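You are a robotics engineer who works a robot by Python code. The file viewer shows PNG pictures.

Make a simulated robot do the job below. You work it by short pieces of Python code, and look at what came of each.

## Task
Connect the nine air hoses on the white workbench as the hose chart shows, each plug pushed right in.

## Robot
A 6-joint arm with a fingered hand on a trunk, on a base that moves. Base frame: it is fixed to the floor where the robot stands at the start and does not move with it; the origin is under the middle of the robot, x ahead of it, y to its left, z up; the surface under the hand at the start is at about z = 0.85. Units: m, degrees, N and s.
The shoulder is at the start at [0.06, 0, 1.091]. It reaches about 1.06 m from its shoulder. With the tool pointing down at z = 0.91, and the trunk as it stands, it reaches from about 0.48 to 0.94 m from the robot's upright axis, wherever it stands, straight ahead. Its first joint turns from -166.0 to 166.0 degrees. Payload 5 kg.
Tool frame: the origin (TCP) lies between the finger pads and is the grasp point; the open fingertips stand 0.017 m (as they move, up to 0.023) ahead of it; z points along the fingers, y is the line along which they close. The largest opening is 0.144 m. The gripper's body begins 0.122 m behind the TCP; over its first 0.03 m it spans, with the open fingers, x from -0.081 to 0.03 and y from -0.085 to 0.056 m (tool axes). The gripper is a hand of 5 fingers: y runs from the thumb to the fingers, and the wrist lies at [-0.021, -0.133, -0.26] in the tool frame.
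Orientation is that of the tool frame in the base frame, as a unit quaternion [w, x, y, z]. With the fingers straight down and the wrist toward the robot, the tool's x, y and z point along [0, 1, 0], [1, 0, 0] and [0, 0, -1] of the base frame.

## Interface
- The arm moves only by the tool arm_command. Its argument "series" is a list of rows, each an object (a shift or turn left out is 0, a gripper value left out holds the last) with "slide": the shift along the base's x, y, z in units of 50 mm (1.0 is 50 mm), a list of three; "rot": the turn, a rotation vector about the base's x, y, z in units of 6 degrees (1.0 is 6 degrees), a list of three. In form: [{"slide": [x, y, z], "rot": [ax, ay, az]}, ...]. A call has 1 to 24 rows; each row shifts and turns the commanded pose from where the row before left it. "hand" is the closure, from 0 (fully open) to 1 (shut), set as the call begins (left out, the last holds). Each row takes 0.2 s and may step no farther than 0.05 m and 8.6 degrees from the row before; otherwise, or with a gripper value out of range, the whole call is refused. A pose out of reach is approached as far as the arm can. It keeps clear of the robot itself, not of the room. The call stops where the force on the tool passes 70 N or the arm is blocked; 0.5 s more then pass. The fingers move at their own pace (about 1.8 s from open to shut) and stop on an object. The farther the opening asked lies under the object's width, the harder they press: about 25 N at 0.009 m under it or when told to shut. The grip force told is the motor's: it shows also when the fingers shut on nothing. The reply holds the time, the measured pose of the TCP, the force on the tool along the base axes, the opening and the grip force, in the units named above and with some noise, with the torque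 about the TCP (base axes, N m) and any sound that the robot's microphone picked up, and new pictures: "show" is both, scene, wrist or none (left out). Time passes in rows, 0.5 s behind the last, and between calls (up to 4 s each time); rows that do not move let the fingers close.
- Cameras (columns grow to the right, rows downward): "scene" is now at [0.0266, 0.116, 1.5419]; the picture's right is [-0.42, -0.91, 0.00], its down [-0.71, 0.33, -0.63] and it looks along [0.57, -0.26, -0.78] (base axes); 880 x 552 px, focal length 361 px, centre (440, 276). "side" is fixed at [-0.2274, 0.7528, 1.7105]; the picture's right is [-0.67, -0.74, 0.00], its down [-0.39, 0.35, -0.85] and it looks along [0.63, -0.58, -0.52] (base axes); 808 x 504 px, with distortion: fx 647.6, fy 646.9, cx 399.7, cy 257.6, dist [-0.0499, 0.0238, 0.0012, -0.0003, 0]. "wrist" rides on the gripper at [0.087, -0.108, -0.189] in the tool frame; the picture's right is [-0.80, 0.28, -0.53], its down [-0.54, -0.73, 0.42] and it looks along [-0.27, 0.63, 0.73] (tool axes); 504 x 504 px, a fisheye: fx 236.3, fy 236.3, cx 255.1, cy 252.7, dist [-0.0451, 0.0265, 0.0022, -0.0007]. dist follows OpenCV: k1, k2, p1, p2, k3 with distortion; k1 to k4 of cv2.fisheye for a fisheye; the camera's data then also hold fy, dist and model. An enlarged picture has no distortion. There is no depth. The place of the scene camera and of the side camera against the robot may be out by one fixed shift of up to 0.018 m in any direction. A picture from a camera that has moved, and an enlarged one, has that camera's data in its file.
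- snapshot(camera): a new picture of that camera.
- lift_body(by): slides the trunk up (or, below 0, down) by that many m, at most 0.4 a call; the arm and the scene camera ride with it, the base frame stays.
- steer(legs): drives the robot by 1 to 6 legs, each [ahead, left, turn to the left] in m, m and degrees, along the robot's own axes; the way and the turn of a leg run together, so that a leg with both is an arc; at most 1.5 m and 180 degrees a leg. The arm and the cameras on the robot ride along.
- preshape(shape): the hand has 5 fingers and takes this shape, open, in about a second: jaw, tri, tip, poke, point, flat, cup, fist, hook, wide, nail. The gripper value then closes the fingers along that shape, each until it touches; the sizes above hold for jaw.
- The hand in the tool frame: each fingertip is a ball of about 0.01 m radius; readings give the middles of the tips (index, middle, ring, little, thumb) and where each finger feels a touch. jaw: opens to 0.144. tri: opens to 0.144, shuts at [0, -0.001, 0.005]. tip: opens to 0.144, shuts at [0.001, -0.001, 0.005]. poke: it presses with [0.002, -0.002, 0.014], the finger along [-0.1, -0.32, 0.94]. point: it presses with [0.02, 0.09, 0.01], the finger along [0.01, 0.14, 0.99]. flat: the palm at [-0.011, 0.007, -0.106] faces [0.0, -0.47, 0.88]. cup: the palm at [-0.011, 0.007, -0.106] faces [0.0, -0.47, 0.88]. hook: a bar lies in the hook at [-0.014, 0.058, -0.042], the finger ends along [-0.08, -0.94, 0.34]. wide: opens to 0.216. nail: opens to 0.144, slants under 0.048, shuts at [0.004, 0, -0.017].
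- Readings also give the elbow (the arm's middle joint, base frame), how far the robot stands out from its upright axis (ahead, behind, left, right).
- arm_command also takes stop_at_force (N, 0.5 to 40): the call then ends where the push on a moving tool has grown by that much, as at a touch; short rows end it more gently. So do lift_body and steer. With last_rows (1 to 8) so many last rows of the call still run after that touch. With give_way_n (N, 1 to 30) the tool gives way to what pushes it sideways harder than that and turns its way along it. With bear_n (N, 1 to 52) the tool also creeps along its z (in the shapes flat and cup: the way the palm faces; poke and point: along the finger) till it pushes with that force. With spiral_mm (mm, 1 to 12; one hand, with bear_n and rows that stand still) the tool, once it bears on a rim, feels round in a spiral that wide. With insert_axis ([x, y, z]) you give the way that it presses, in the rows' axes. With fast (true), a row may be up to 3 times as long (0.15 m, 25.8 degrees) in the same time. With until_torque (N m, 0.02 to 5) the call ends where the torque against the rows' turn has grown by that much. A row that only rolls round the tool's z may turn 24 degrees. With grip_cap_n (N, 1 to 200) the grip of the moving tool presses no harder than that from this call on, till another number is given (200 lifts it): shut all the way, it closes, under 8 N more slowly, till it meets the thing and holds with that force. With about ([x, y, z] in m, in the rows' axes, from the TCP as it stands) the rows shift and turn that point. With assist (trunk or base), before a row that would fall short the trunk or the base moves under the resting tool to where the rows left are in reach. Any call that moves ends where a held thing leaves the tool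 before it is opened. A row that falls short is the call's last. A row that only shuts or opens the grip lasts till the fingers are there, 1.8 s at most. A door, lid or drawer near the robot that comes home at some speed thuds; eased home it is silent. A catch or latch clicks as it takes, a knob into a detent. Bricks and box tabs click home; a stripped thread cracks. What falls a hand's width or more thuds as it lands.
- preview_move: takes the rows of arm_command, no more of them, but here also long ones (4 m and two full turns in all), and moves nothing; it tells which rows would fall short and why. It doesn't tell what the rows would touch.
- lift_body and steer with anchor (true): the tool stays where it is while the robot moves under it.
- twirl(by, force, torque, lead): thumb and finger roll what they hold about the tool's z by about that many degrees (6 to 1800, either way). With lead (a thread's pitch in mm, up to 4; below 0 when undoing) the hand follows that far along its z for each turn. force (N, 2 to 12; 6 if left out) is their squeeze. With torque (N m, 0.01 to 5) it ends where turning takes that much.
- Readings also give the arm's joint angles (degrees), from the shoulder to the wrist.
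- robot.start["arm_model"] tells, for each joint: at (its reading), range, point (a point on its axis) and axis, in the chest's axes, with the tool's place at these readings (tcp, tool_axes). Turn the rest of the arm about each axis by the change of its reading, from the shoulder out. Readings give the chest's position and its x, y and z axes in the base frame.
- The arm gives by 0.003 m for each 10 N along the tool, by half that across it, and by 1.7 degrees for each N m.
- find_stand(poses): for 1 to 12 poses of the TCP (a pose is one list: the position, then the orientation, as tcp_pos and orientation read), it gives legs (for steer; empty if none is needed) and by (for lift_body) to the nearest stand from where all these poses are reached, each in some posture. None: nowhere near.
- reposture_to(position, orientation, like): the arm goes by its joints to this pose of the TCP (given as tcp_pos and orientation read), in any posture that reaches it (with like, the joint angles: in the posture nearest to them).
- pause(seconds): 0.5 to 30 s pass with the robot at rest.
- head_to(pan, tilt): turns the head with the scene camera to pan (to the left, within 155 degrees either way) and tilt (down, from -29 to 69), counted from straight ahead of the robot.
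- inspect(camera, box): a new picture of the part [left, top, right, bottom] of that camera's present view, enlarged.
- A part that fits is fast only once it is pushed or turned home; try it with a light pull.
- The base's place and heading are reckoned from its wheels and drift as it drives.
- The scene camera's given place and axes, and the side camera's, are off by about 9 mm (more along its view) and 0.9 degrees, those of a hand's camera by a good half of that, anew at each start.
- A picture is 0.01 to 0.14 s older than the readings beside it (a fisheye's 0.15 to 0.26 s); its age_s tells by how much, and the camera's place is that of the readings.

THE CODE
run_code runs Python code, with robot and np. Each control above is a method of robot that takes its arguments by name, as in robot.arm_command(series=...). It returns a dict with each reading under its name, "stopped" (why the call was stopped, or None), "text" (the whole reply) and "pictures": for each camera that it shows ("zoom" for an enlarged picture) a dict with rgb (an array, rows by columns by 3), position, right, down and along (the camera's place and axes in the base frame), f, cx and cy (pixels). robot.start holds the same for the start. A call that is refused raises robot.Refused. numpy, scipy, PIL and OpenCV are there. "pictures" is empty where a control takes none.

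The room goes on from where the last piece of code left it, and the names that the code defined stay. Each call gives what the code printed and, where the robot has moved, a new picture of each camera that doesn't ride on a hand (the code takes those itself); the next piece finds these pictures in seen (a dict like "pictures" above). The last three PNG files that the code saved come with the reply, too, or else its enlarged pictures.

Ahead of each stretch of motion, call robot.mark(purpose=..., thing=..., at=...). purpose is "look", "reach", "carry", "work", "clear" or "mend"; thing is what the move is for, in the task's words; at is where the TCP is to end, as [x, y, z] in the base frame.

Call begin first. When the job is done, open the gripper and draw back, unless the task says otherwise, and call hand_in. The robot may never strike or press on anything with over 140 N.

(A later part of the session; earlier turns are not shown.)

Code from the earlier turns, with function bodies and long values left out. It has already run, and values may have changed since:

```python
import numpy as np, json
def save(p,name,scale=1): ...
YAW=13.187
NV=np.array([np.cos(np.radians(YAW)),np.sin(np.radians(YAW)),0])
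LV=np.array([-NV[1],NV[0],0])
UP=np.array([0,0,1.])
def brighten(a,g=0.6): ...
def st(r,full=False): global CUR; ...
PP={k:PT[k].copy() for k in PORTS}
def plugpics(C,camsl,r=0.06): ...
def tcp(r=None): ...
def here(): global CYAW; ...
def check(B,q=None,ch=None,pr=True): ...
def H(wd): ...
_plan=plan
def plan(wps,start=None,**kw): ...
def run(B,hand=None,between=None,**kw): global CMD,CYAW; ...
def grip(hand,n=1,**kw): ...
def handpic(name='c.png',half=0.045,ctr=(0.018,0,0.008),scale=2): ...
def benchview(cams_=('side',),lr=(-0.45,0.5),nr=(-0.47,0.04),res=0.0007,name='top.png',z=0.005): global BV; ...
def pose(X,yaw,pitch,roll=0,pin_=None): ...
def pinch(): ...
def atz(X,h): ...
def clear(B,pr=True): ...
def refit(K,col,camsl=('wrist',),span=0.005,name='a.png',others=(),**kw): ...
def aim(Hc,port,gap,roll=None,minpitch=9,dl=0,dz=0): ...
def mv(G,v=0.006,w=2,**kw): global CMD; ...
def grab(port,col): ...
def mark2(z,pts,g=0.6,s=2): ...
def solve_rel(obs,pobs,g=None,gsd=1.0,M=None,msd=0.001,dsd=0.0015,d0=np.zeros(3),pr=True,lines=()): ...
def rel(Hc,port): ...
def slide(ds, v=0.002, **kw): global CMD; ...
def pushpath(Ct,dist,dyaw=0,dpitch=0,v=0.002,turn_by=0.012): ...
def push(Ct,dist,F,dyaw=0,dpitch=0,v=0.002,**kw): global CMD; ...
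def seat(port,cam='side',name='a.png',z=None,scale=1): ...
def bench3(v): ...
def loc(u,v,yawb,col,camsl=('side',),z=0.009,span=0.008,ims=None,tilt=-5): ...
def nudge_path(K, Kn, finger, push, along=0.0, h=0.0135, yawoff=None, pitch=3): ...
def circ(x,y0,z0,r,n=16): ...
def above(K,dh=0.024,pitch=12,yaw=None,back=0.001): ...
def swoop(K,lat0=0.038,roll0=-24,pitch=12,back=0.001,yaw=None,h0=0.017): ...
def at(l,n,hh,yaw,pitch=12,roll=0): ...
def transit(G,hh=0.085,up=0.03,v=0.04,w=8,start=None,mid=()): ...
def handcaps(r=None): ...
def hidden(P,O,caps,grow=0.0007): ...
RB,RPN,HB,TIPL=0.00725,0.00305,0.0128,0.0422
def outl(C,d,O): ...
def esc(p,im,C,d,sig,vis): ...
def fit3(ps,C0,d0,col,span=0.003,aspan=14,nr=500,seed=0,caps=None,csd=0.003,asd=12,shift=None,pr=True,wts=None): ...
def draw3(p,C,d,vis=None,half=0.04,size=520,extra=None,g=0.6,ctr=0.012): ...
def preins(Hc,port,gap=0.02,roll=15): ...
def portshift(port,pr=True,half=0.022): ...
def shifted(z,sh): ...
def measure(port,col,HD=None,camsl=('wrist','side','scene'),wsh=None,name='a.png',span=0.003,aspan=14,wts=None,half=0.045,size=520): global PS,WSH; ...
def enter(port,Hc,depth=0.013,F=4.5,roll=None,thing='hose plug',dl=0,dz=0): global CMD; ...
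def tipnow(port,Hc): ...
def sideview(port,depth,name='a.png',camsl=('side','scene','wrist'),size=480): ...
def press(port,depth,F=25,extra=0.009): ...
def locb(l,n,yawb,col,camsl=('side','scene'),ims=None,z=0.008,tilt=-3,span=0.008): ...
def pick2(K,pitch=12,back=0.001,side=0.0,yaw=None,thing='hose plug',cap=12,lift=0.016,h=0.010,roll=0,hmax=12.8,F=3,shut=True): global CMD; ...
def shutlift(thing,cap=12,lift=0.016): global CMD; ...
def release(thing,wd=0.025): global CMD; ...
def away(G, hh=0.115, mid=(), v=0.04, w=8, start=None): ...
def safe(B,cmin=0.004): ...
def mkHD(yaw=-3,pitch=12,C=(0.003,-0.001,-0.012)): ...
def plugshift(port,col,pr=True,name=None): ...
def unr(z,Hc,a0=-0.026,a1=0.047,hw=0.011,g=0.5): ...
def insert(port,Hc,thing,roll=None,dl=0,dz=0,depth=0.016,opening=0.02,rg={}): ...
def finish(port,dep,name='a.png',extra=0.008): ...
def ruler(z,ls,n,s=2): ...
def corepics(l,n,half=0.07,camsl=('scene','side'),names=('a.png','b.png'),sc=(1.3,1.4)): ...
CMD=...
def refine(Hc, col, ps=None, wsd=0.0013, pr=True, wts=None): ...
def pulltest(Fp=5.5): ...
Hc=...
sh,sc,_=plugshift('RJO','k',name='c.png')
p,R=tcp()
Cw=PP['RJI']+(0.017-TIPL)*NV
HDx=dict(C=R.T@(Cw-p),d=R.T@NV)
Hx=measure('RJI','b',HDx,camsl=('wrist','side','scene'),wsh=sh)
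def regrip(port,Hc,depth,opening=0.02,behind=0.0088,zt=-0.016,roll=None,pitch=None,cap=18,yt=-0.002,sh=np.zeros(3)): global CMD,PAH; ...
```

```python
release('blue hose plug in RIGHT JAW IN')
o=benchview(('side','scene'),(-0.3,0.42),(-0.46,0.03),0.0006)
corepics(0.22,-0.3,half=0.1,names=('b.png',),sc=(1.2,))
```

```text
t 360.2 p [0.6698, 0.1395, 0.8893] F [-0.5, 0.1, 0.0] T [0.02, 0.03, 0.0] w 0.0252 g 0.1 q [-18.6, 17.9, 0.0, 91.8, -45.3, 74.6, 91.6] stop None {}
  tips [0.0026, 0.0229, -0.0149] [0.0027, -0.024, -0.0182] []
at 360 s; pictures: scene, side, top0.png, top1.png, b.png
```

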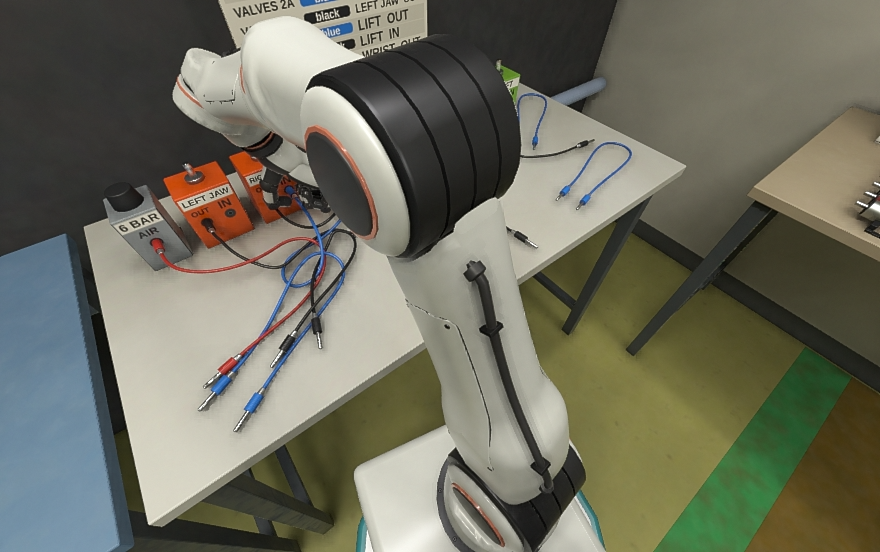

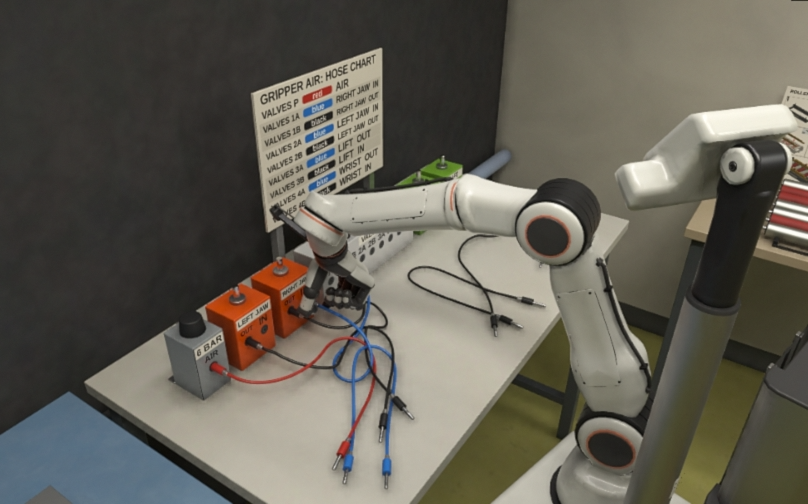

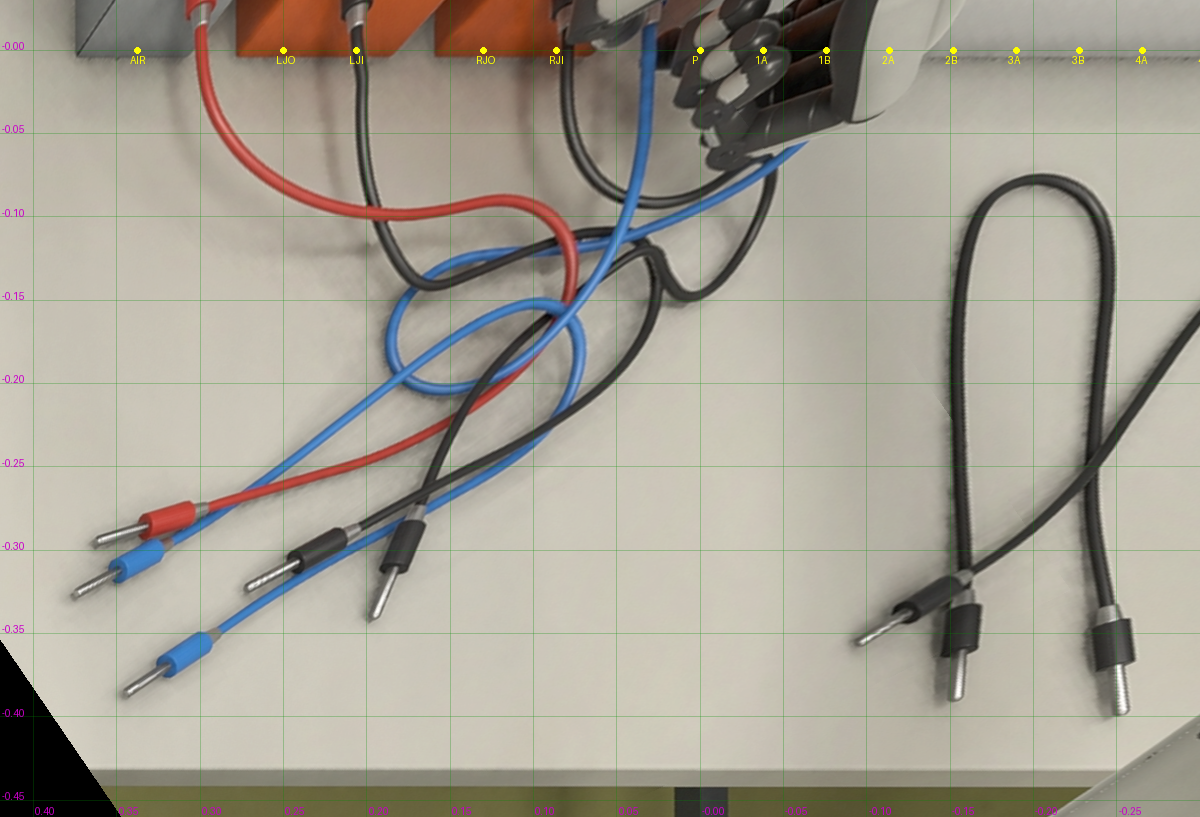

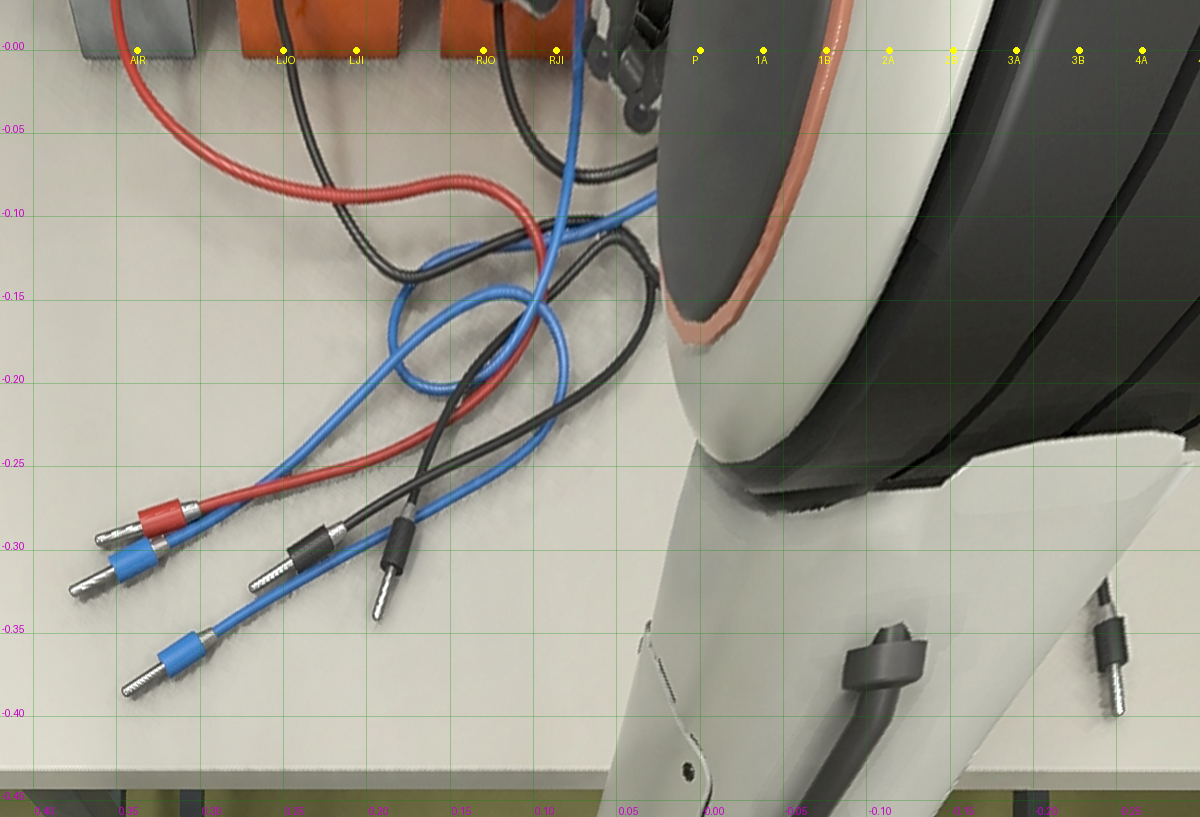

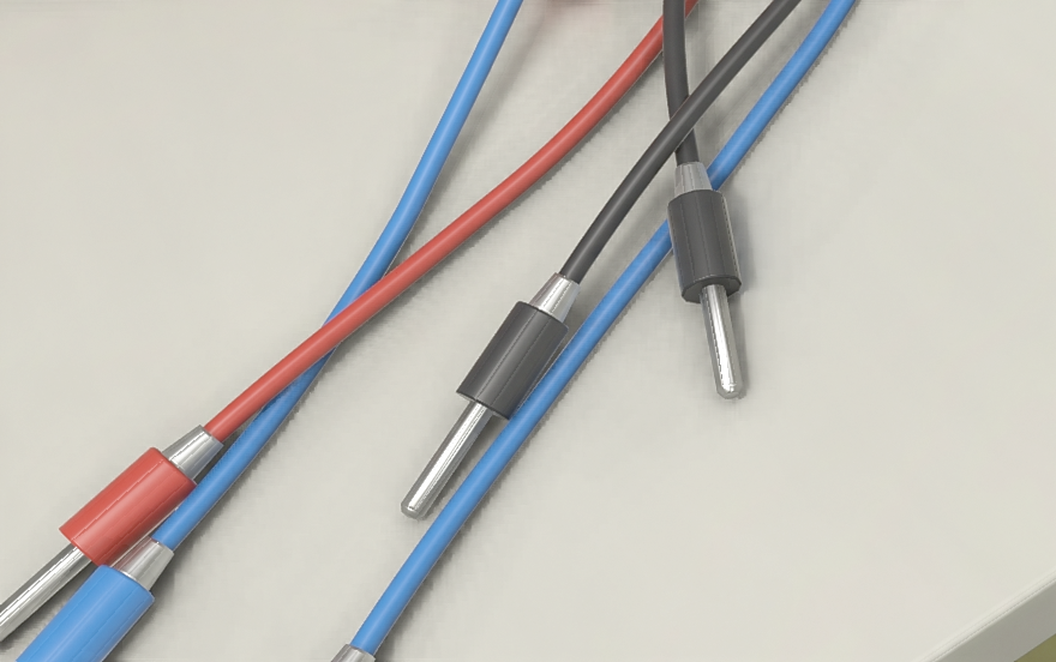

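```python
ims=[];Kk1b=locb(0.231,-0.300,121,'k',ims=ims,z=0.009,tilt=-6);save(np.hstack(ims),'b.png',1.5)
Ga=pose(atz(Kk1b[0],0.042),Kk1b[1],12,6)
B=away(Ga,mid=[at(0.16,-0.2,0.135,65,12,12)]);ok=safe(B);_,Q=check(B,pr=False)
Wsw=[at(0.20,-0.335,0.06,150,12,8),at(0.09,-0.375,0.07,185,12,12),at(-0.06,-0.35,0.07,212,12,17),at(-0.17,-0.26,0.06,222,12,20),at(-0.205,-0.21,0.036,224,12,20),at(-0.205,-0.207,0.026,224,12,20)]
B2=plan(Wsw,start=Ga,v=0.025,w=6);check(B2,q=Q[-1]);clear(B2)
```

```text
loc [0.3777 0.2175 0.8596] yaw 130.0 tilt -11.7 score 0.56 bench [ 0.2333 -0.3028  0.0088]
rows 17 end q [-18. -21.   0. 137.  19.  48. -50.] err 0.0000 margins [142.  62.  10. 118.  87.  80.] j6min 48 maxstep 12.0 wrist n max -0.117
  clearance to boxes [('thTip', 26), ('thenar', 26), ('thIP', 26)] to bench [('ixTip', 30), ('thTip', 34)]
PREVIEW: every row is in reach
rows 26 end q [  16.   31.    0.   77.  -37.  113. -181.] err 0.0000 margins [146.  63.  10. 126.  49. -10.] j6min 48 maxstep 9.0 wrist n max -0.120
  clearance to boxes [('flange', 128), ('lit2', 135), ('wrist', 139)] to bench [('ixDIP', 7), ('ixTip', 9)]
at 360 s; pictures: scene, side, b.png
```

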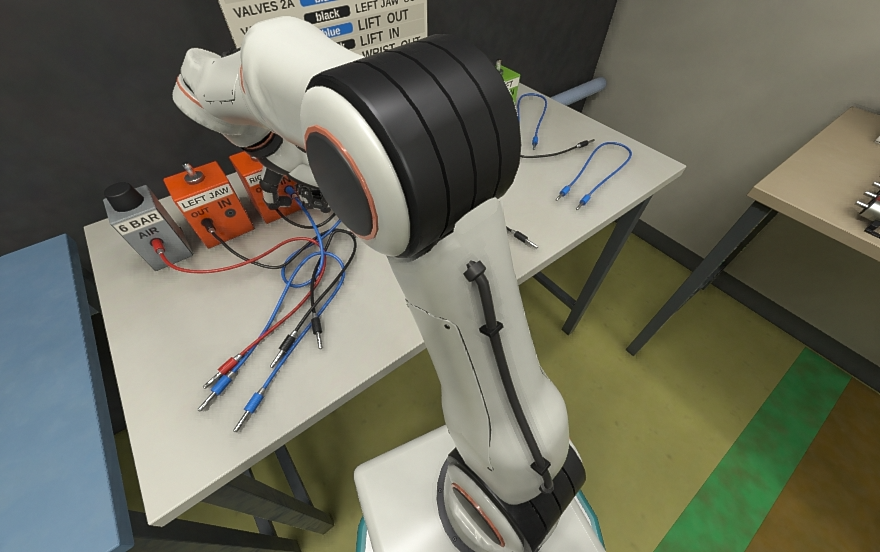

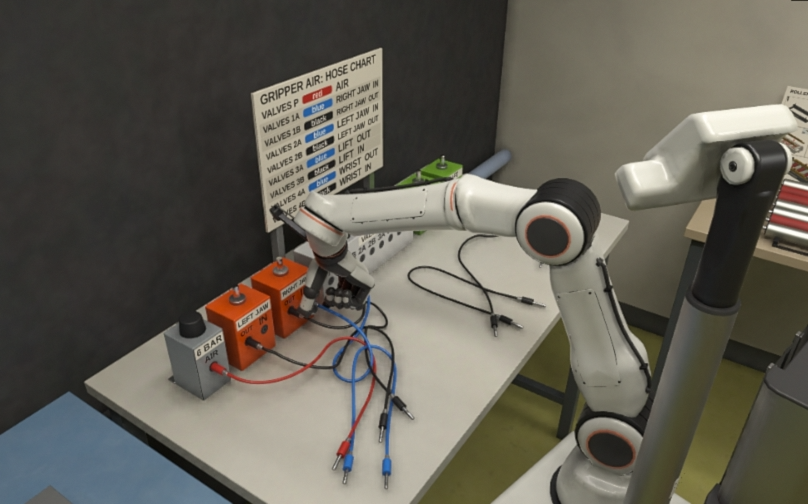

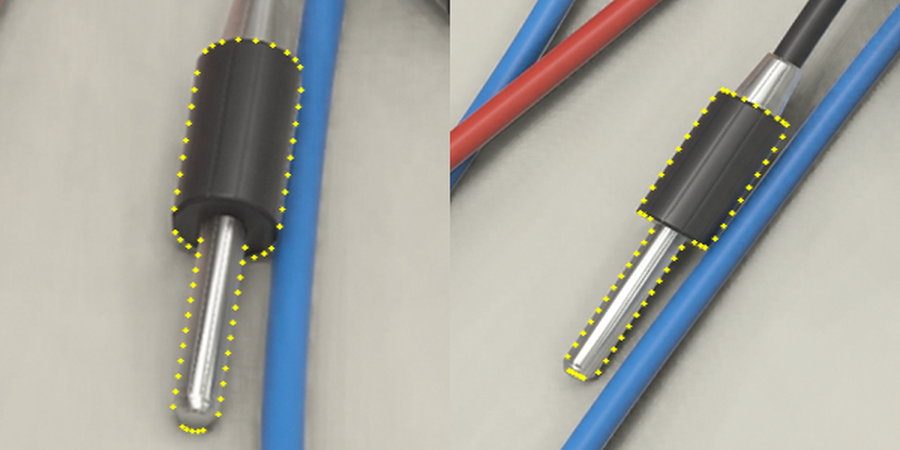

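```python
robot.mark(purpose='reach',thing='black hose plug for VALVES 2B',at=Ga[:3].tolist())
B=away(Ga,mid=[at(0.16,-0.2,0.135,65,12,12)])
r=run(B)
Kk1b=refit(Kk1b,'k')
im=seat('RJI',name=None);im2=seat('1A',name=None);save(np.vstack([im,im2]),'b.png',0.7)
```

```text
t 364.6 p [0.3745, 0.2155, 0.8774] F [0.5, -0.1, -0.4] T [0.0, -0.03, 0.0] w 0.0251 g 0.0 q [-17.6, -20.6, 0.0, 137.0, 18.5, 49.2, -50.5] stop None {}
  err mm [-2.6 -1.5  1.5] deg [ 0.41 -0.02  0.44]
refit [0.3777 0.2187 0.8596] 131.6 -7.9 score 0.54 moved mm [-0.   1.1  0. ] bench [ 0.2344 -0.3026  0.0088]
at 365 s; pictures: scene, side, a.png, b.png
```

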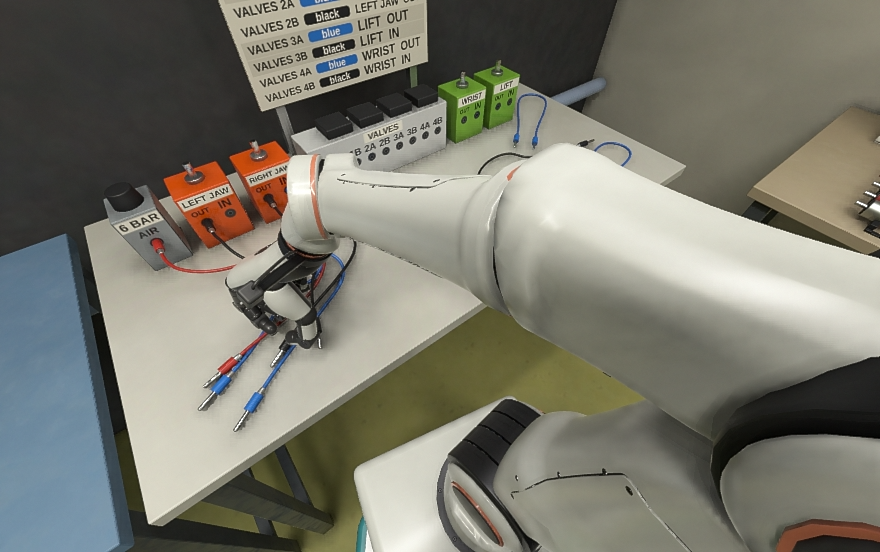

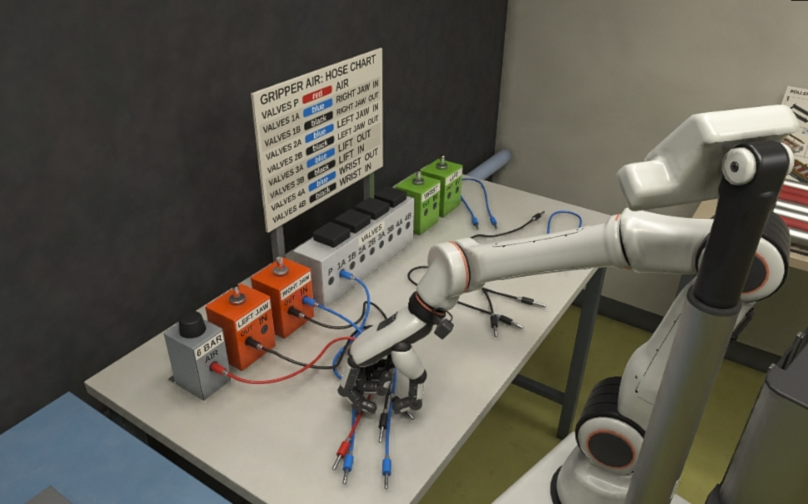

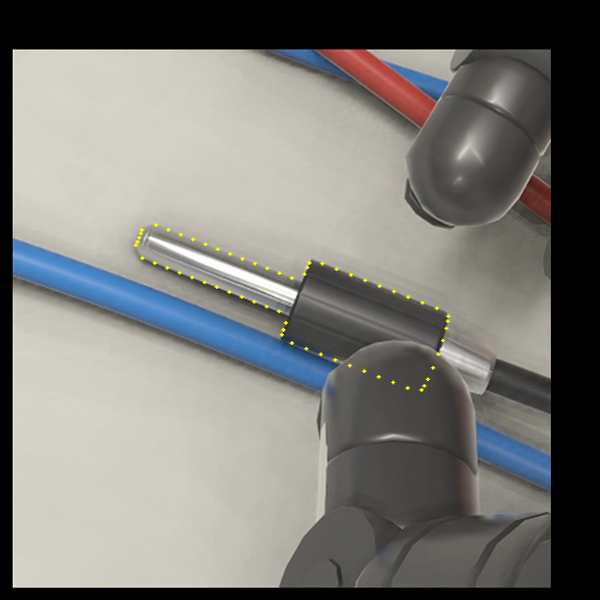

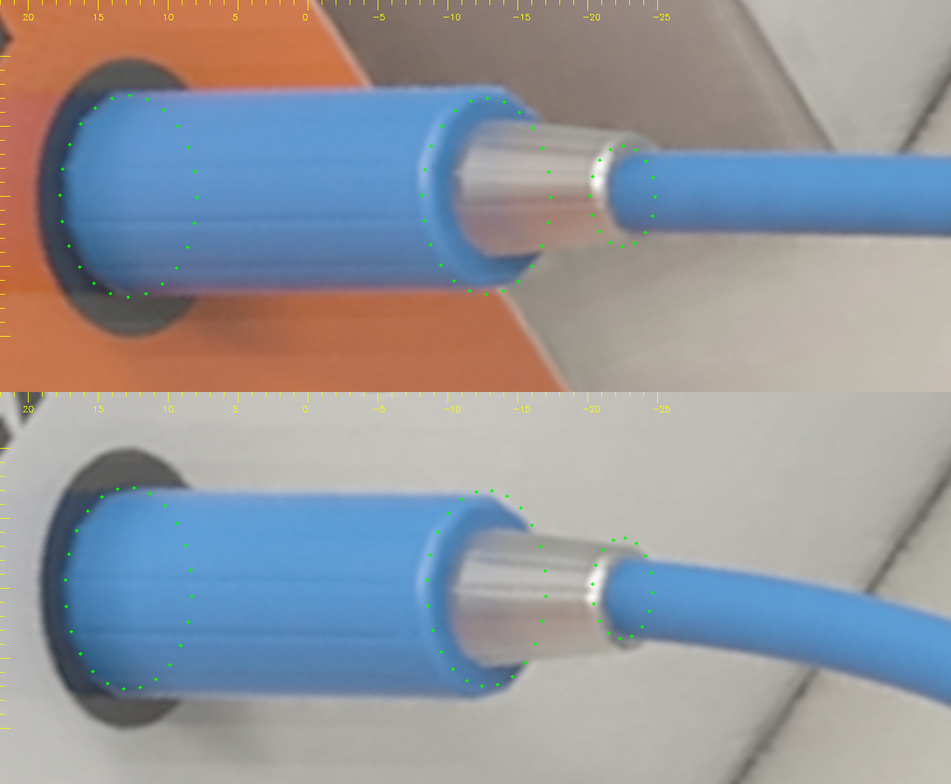

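```python
ok=pick2(Kk1b,back=0.0015,side=-0.0025,roll=6,h=0.0135,hmax=15.5,F=4,thing='black hose plug for VALVES 2B',shut=False)
z=plugpics(Kk1b[0],['side'],0.05)[0];save(brighten(z['rgb'],0.7),'b.png')
```

```text
t 367.3 p [0.3808, 0.2174, 0.849] F [0.0, -0.8, 0.4] T [0.04, -0.05, -0.03] w 0.0251 g 0.1 q [-17.3, -17.0, 0.0, 138.6, 24.4, 44.6, -55.7] stop stopped in row 10: the force on the tool changed by as much as was asked; the commanded pose now lies on the row's line, as far along as the tool got {}
  tip heights [12.0, 19.0] pinch off [ 0.9 -1.3]
at 367 s; pictures: scene, side, a.png, b.png
```

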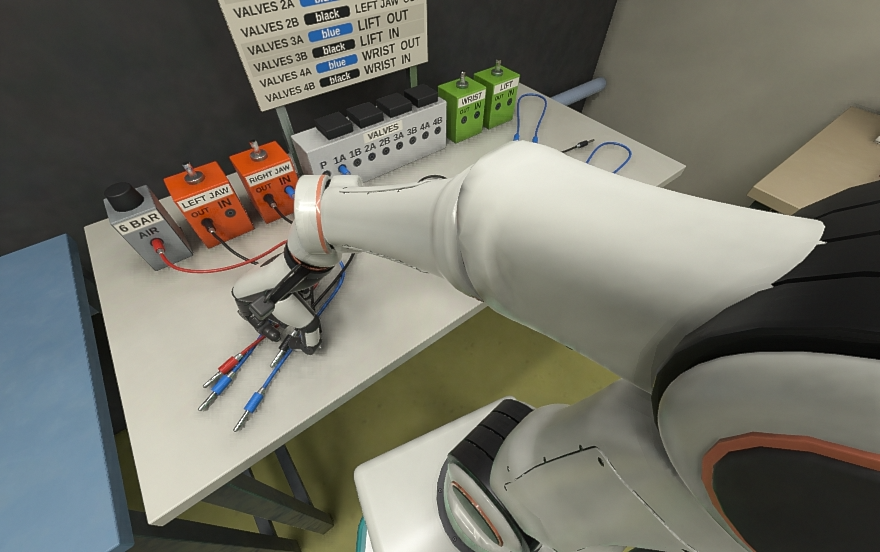

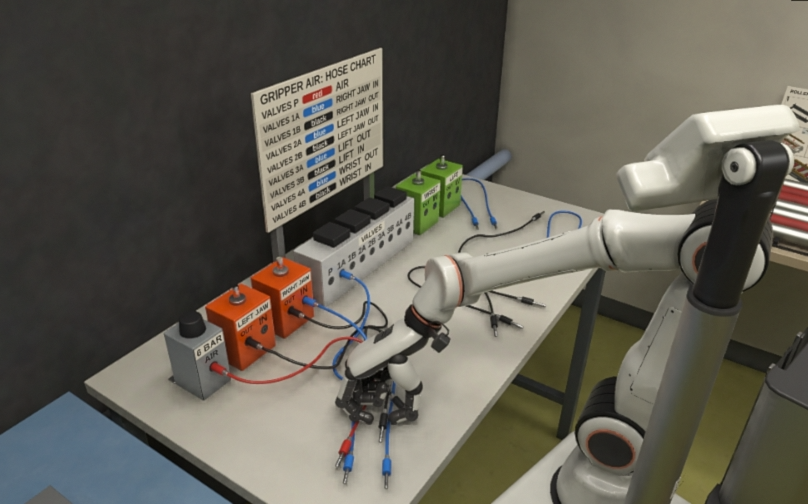

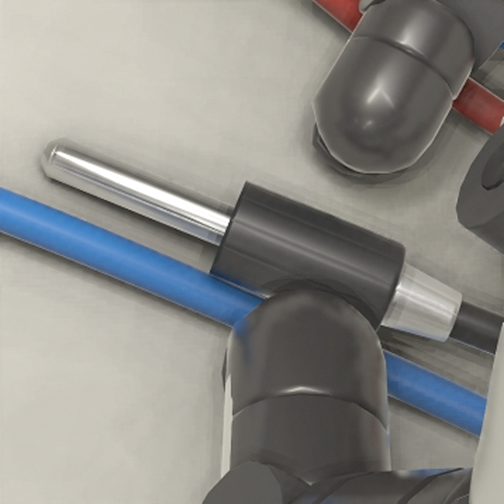

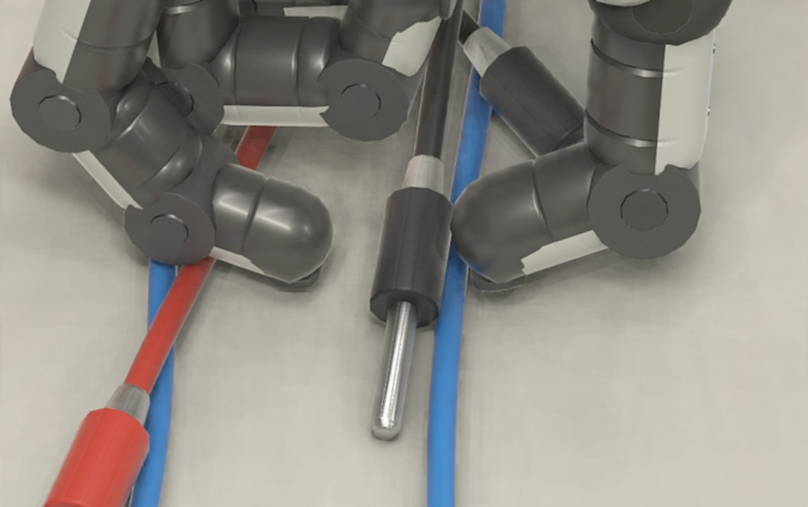

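```python
shutlift('black hose plug for VALVES 2B',cap=12,lift=0.016)
handpic('a.png',half=0.04,ctr=(0.012,-0.005,-0.012),scale=1)
z=plugpics(Kk1b[0]+[0,0,0.01],['side'],0.05)[0];save(brighten(z['rgb'],0.7),'b.png')
```

```text
t 369.6 p [0.3812, 0.2187, 0.8468] F [0.6, 0.7, 2.4] T [0.02, -0.07, -0.03] w 0.008 g 5.1 q [-17.3, -16.9, 0.0, 138.7, 24.6, 44.4, -55.8] stop None {'touch': [[0.0043, 0.0055, -0.0141], None, None, None, [0.002, -0.0086, -0.0149]]}
  tips [0.0053, 0.0131, -0.0158] [0.0033, -0.0169, -0.0178] ['touch: [[0.0043, 0.0055, -0.0141], -, -, -, [0.002, -0.0086, -0.0149]]']
t 370.5 p [0.3802, 0.218, 0.8613] F [-0.9, -0.3, -1.1] T [0.03, -0.01, -0.01] w 0.0072 g 11.8 q [-17.5, -18.3, 0.0, 137.6, 22.0, 46.7, -54.0] stop None {'touch': [[0.0033, 0.0054, -0.014], None, None, None, [0.0021, -0.0094, -0.015]]}
  >> ['touch: [[0.0033, 0.0054, -0.014], -, -, -, [0.0021, -0.0094, -0.015]]']
  err mm [-1.  -0.7 -1.5] deg [0.02 0.06 0.15]
at 371 s; pictures: scene, side, a.png, b.png
```

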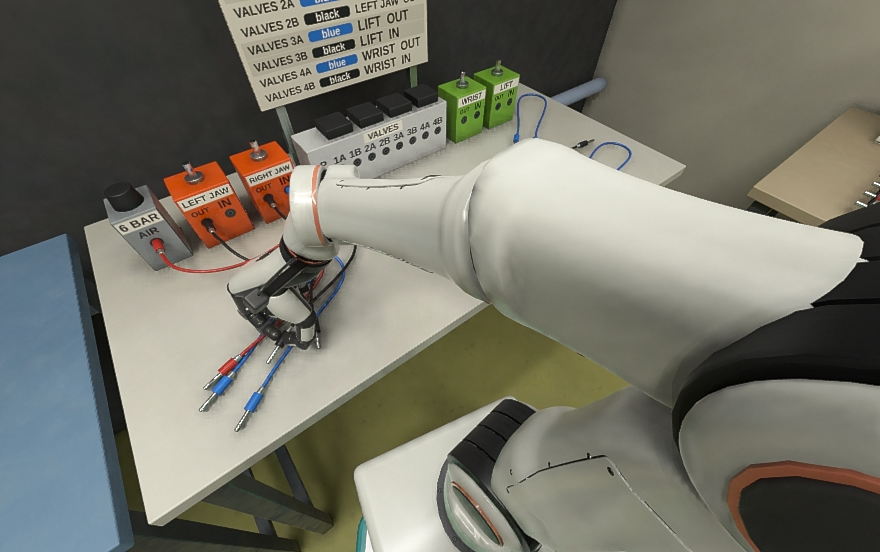

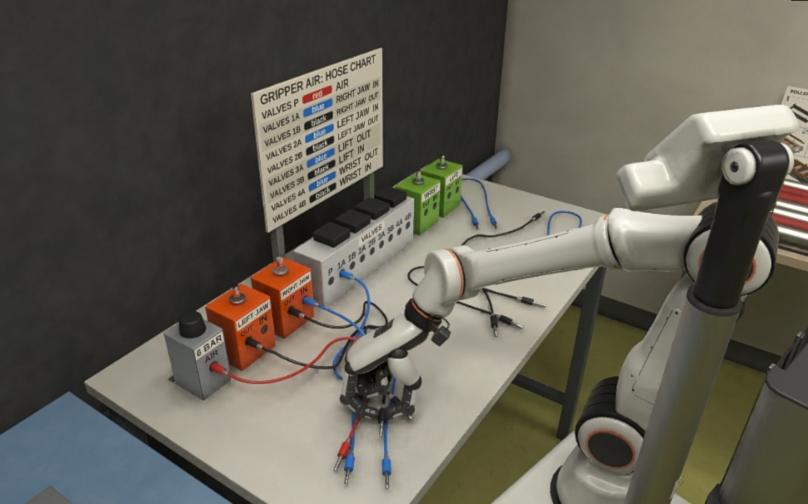

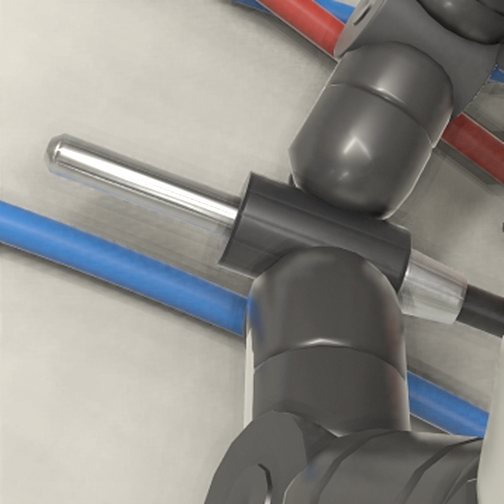

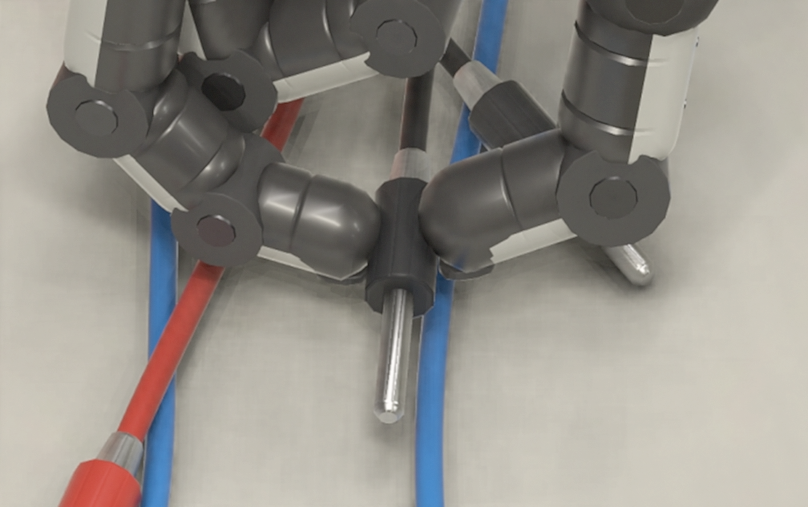

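```python
Wsw=[at(0.205,-0.33,0.06,148,12,8),at(0.09,-0.372,0.07,183,12,12),at(-0.06,-0.35,0.07,208,13,17),at(-0.17,-0.265,0.06,212,14,20),at(-0.2,-0.215,0.036,211,14,20),at(-0.2,-0.212,0.0255,211,14,20)]
B=plan(Wsw,v=0.028,w=6)
if safe(B):
    robot.mark(purpose='carry',thing='black hose tail, swung to the right',at=Wsw[-1][:3].tolist())
    r=run(B,grip_cap_n=14)
    o=benchview(('side',),(-0.35,0.42),(-0.46,0.03),0.0006)
    handpic('b.png',half=0.06,ctr=(0,0,-0.012),scale=1)
```

```text
rows 24 end q [  17.   32.    0.   75.  -35.  115. -169.] err 0.0000 margins [147.  65.  10. 128.  47.   1.] j6min 47 maxstep 8.0 wrist n max -0.119
  clearance to boxes [('flange', 124), ('lit2', 128), ('wrist', 136)] to bench [('ixDIP', 6), ('ixTip', 9)]
PREVIEW: every row is in reach
t 376.7 p [0.5646, -0.1884, 0.8599] F [0.2, 0.6, -0.1] T [-0.07, -0.05, 0.05] w 0.0061 g 13.8 q [16.8, 32.2, 0.0, 75.0, -34.9, 115.2, -169.9] stop None {'touch': [[0.001, 0.0048, -0.0108], None, None, None, [0.004, -0.0092, -0.0116]]}
  >> ['touch: [[0.001, 0.0048, -0.0108], -, -, -, [0.004, -0.0092, -0.0116]]']
  err mm [-2.3 -0.3 -0.1] deg [ 0.28  0.36 -0.37]
at 380 s; pictures: scene, side, top0.png, b.png
```

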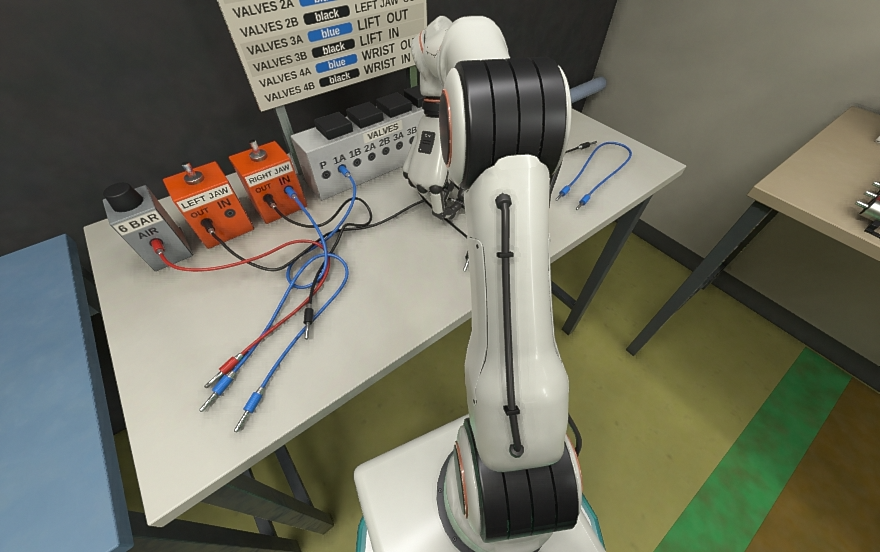

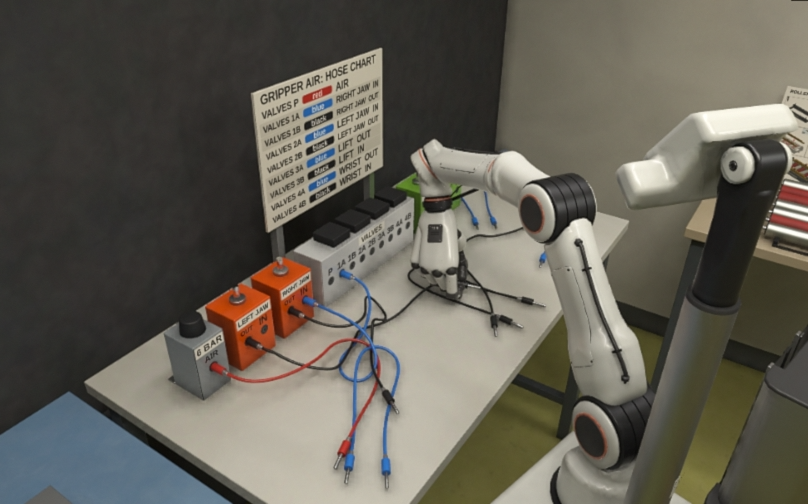

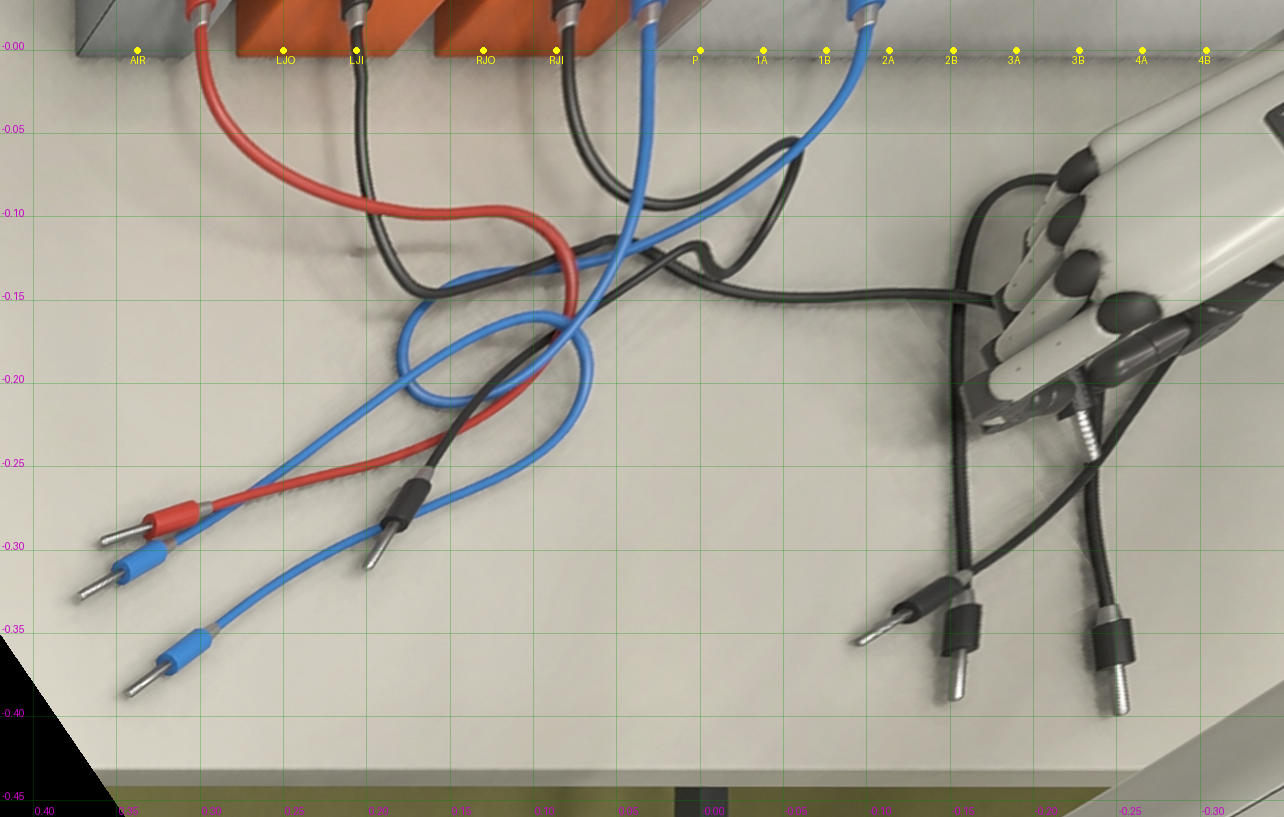

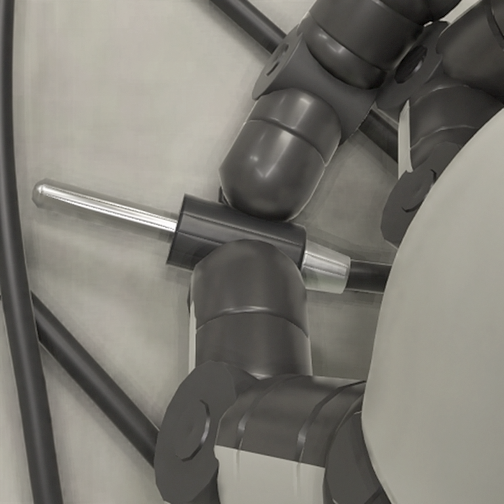

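```python
m=here();robot.mark(purpose='clear',thing='black hose tail',at=(m[:3]+[0,0,0.04]).tolist())
grip(H(0.025),n=1,grip_cap_n=200);CMD=None
handpic('b.png',half=0.07,ctr=(0,0,-0.0),scale=1)
ims=[];Kk2b=locb(0.176,-0.277,148,'k',ims=ims,z=0.012,tilt=-12);save(np.hstack(ims),'a.png',1.5)
corepics(0.10,-0.2,half=0.11,names=('c.png',),sc=(1.2,))
```

```text
t 381.0 p [0.5659, -0.1886, 0.86] F [0.7, -0.3, 0.5] T [0.03, 0.02, -0.04] w 0.0256 g 0.2 q [16.8, 32.3, 0.0, 74.8, -34.9, 115.4, -169.9] stop None {}
  tips [0.0029, 0.0228, -0.0164] [0.0031, -0.0242, -0.0182] []
loc [0.4128 0.174  0.8634] yaw 161.9 tilt -7.2 score 0.53 bench [ 0.183  -0.2785  0.0127]
at 381 s; pictures: scene, side, b.png, a.png, c.png
```

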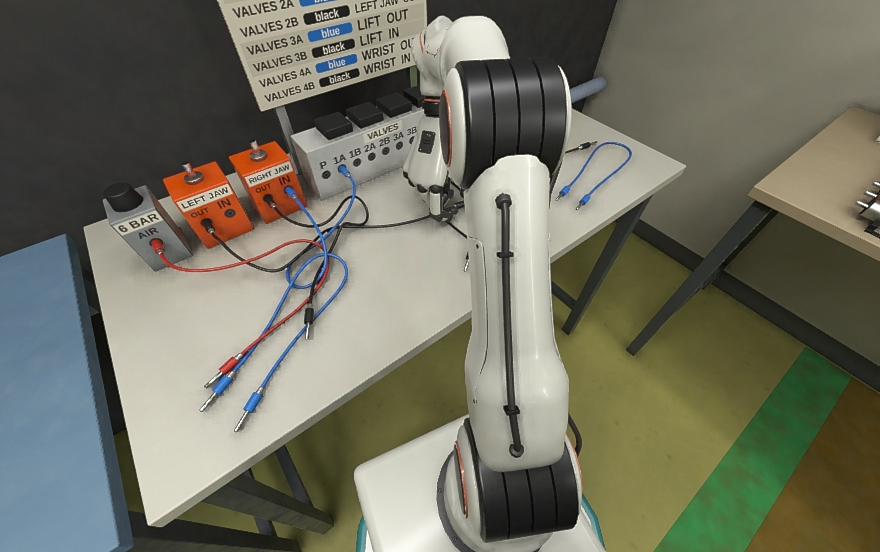

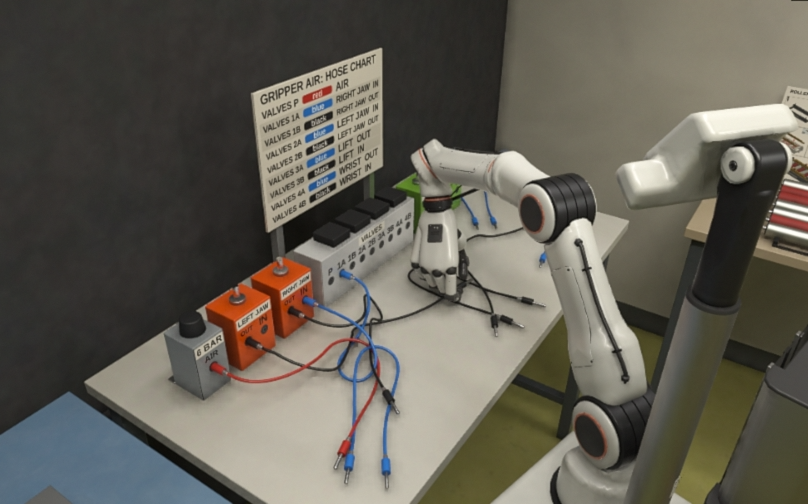

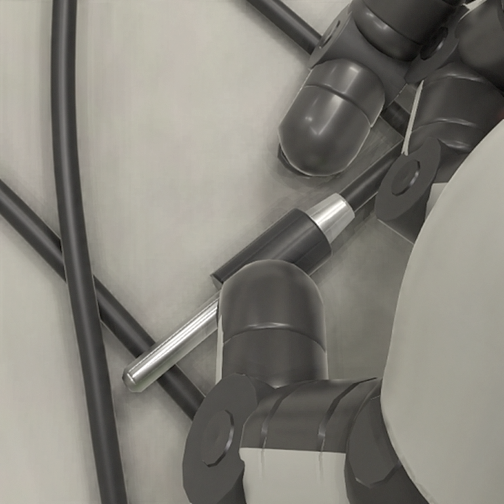

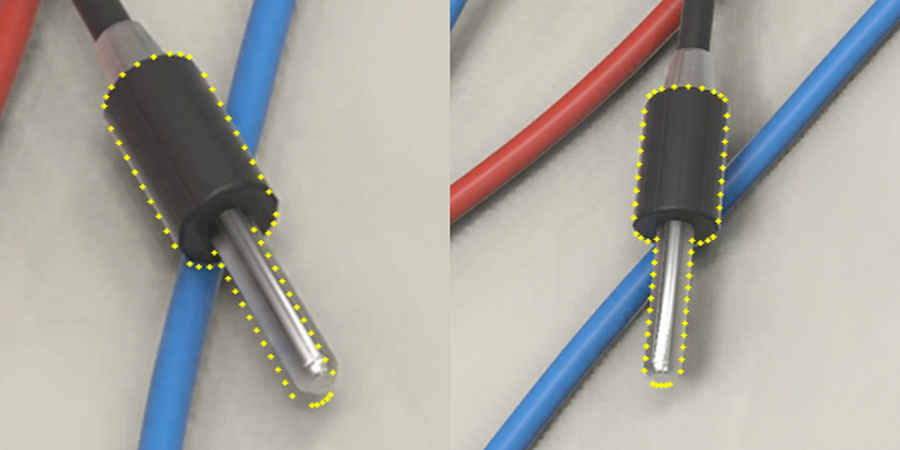

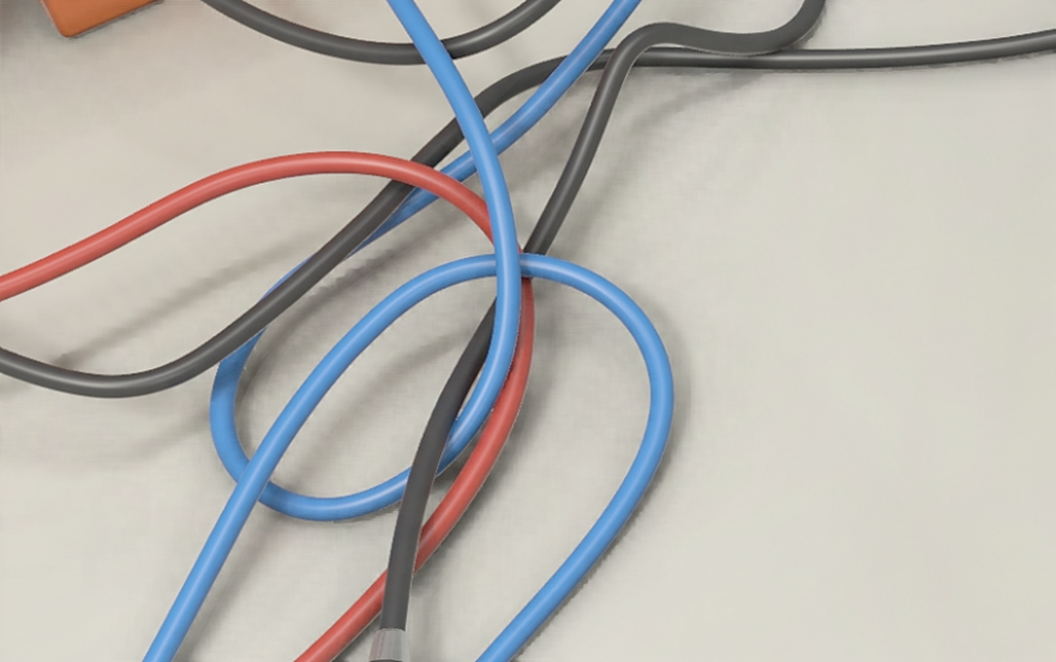

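```python
Ga=pose(atz(Kk2b[0],0.043),Kk2b[1],12,0)
B=transit(Ga,hh=0.10,up=0.035);ok=safe(B);_,Q=check(B,pr=False)
HD=mkHD(-2,12)
G=preins(HD,'1B',gap=0.026,roll=17)
Wk2=[at(0.222,-0.343,0.05,160,20,3),at(0.27,-0.37,0.11,148,32,6),at(0.305,-0.28,0.19,112,45,10),at(0.24,-0.18,0.26,55,52,12),at(0.10,-0.125,0.27,5,44,12),at(-0.025,-0.10,0.19,-3,24,14),G+np.r_[-0.012*NV+0.036*UP+0.005*LV,-4,2,0],G]
B2=plan(Wk2,start=Ga,v=0.025,w=6);check(B2,q=Q[-1]);clear(B2)
if ok:
    robot.mark(purpose='reach',thing='black hose plug for VALVES 1B',at=Ga[:3].tolist())
    r=run(B)
    Kk2b=refit(Kk2b,'k')
```

```text
rows 14 end q [  -4.   -5.    0.  125.   23.   74. -106.] err 0.0000 margins [147.  78.  22. 124.  34.  -2.] j6min 74 maxstep 9.0 wrist n max -0.118
  clearance to boxes [('flange', 123), ('lit2', 128), ('wrist', 135)] to bench [('ixDIP', 7), ('ixTip', 9)]
PREVIEW: every row is in reach
rows 45 end q [ -1.  16.   0.  93. -41.  70.  75.] err 0.0000 margins [125.  53.  15.  94.  79.  46.] j6min 36 maxstep 17.0 wrist n max -0.139
  clearance to boxes [('thenar', 56), ('thTip', 57), ('thIP', 57)] to bench [('thIP', 33), ('thTip', 33)]
at 381 s; pictures: scene, side
```

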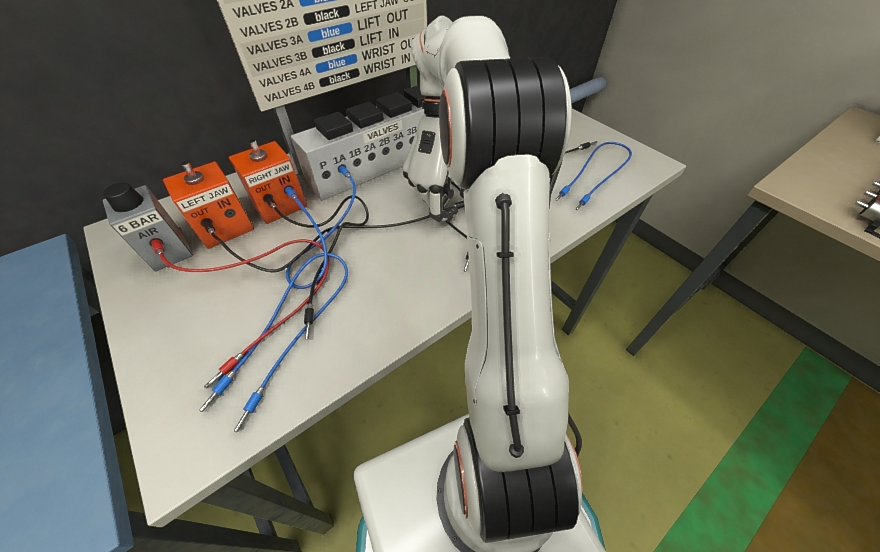

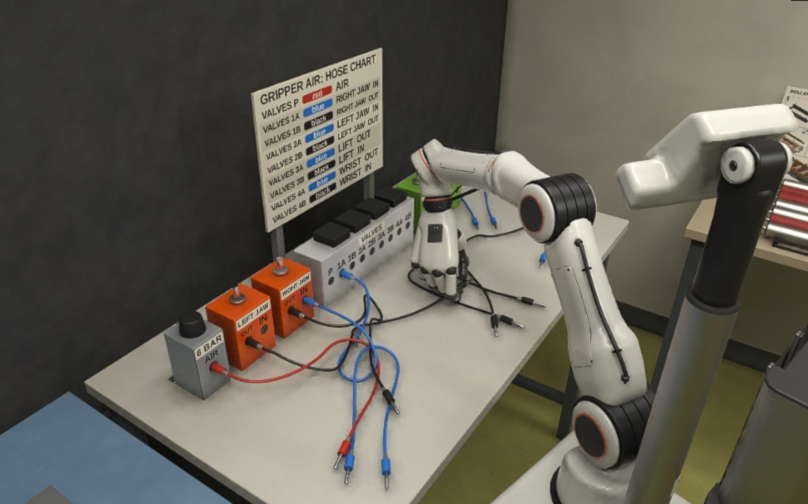

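```python
m=here()
W=[m+[0,0,0.03,-6,0,0],at(-0.13,-0.235,0.105,194,13,14),at(0.10,-0.275,0.10,168,12,4),Ga+[0,0,0.014,0,0,0],Ga]
B=plan(W,v=0.04,w=8)
if safe(B):
    robot.mark(purpose='reach',thing='black hose plug for VALVES 1B',at=Ga[:3].tolist())
    r=run(B)
    Kk2b=refit(Kk2b,'k',camsl=('wrist',))
```

```text
rows 13 end q [  -4.   -5.    0.  125.   23.   74. -106.] err 0.0000 margins [146.  78.  22. 128.  38.   2.] j6min 74 maxstep 8.0 wrist n max -0.118
  clearance to boxes [('flange', 123), ('lit2', 126), ('lit', 133)] to bench [('ixDIP', 7), ('ixTip', 9)]
PREVIEW: every row is in reach
t 384.2 p [0.4125, 0.1756, 0.8784] F [-0.1, 0.4, 0.8] T [-0.05, 0.03, 0.06] w 0.0252 g 0.1 q [-4.0, -5.0, 0.0, 124.7, 22.7, 74.4, -106.1] stop None {}
  err mm [-0.6  0.6  1.5] deg [ 0.15 -0.12  0.6 ]
refit [0.4129 0.1741 0.8634] 158.7 -11.9 score 0.43 moved mm [0.1 0.1 0. ] bench [ 0.183  -0.2784  0.0127]
at 384 s; pictures: scene, side, a.png
```

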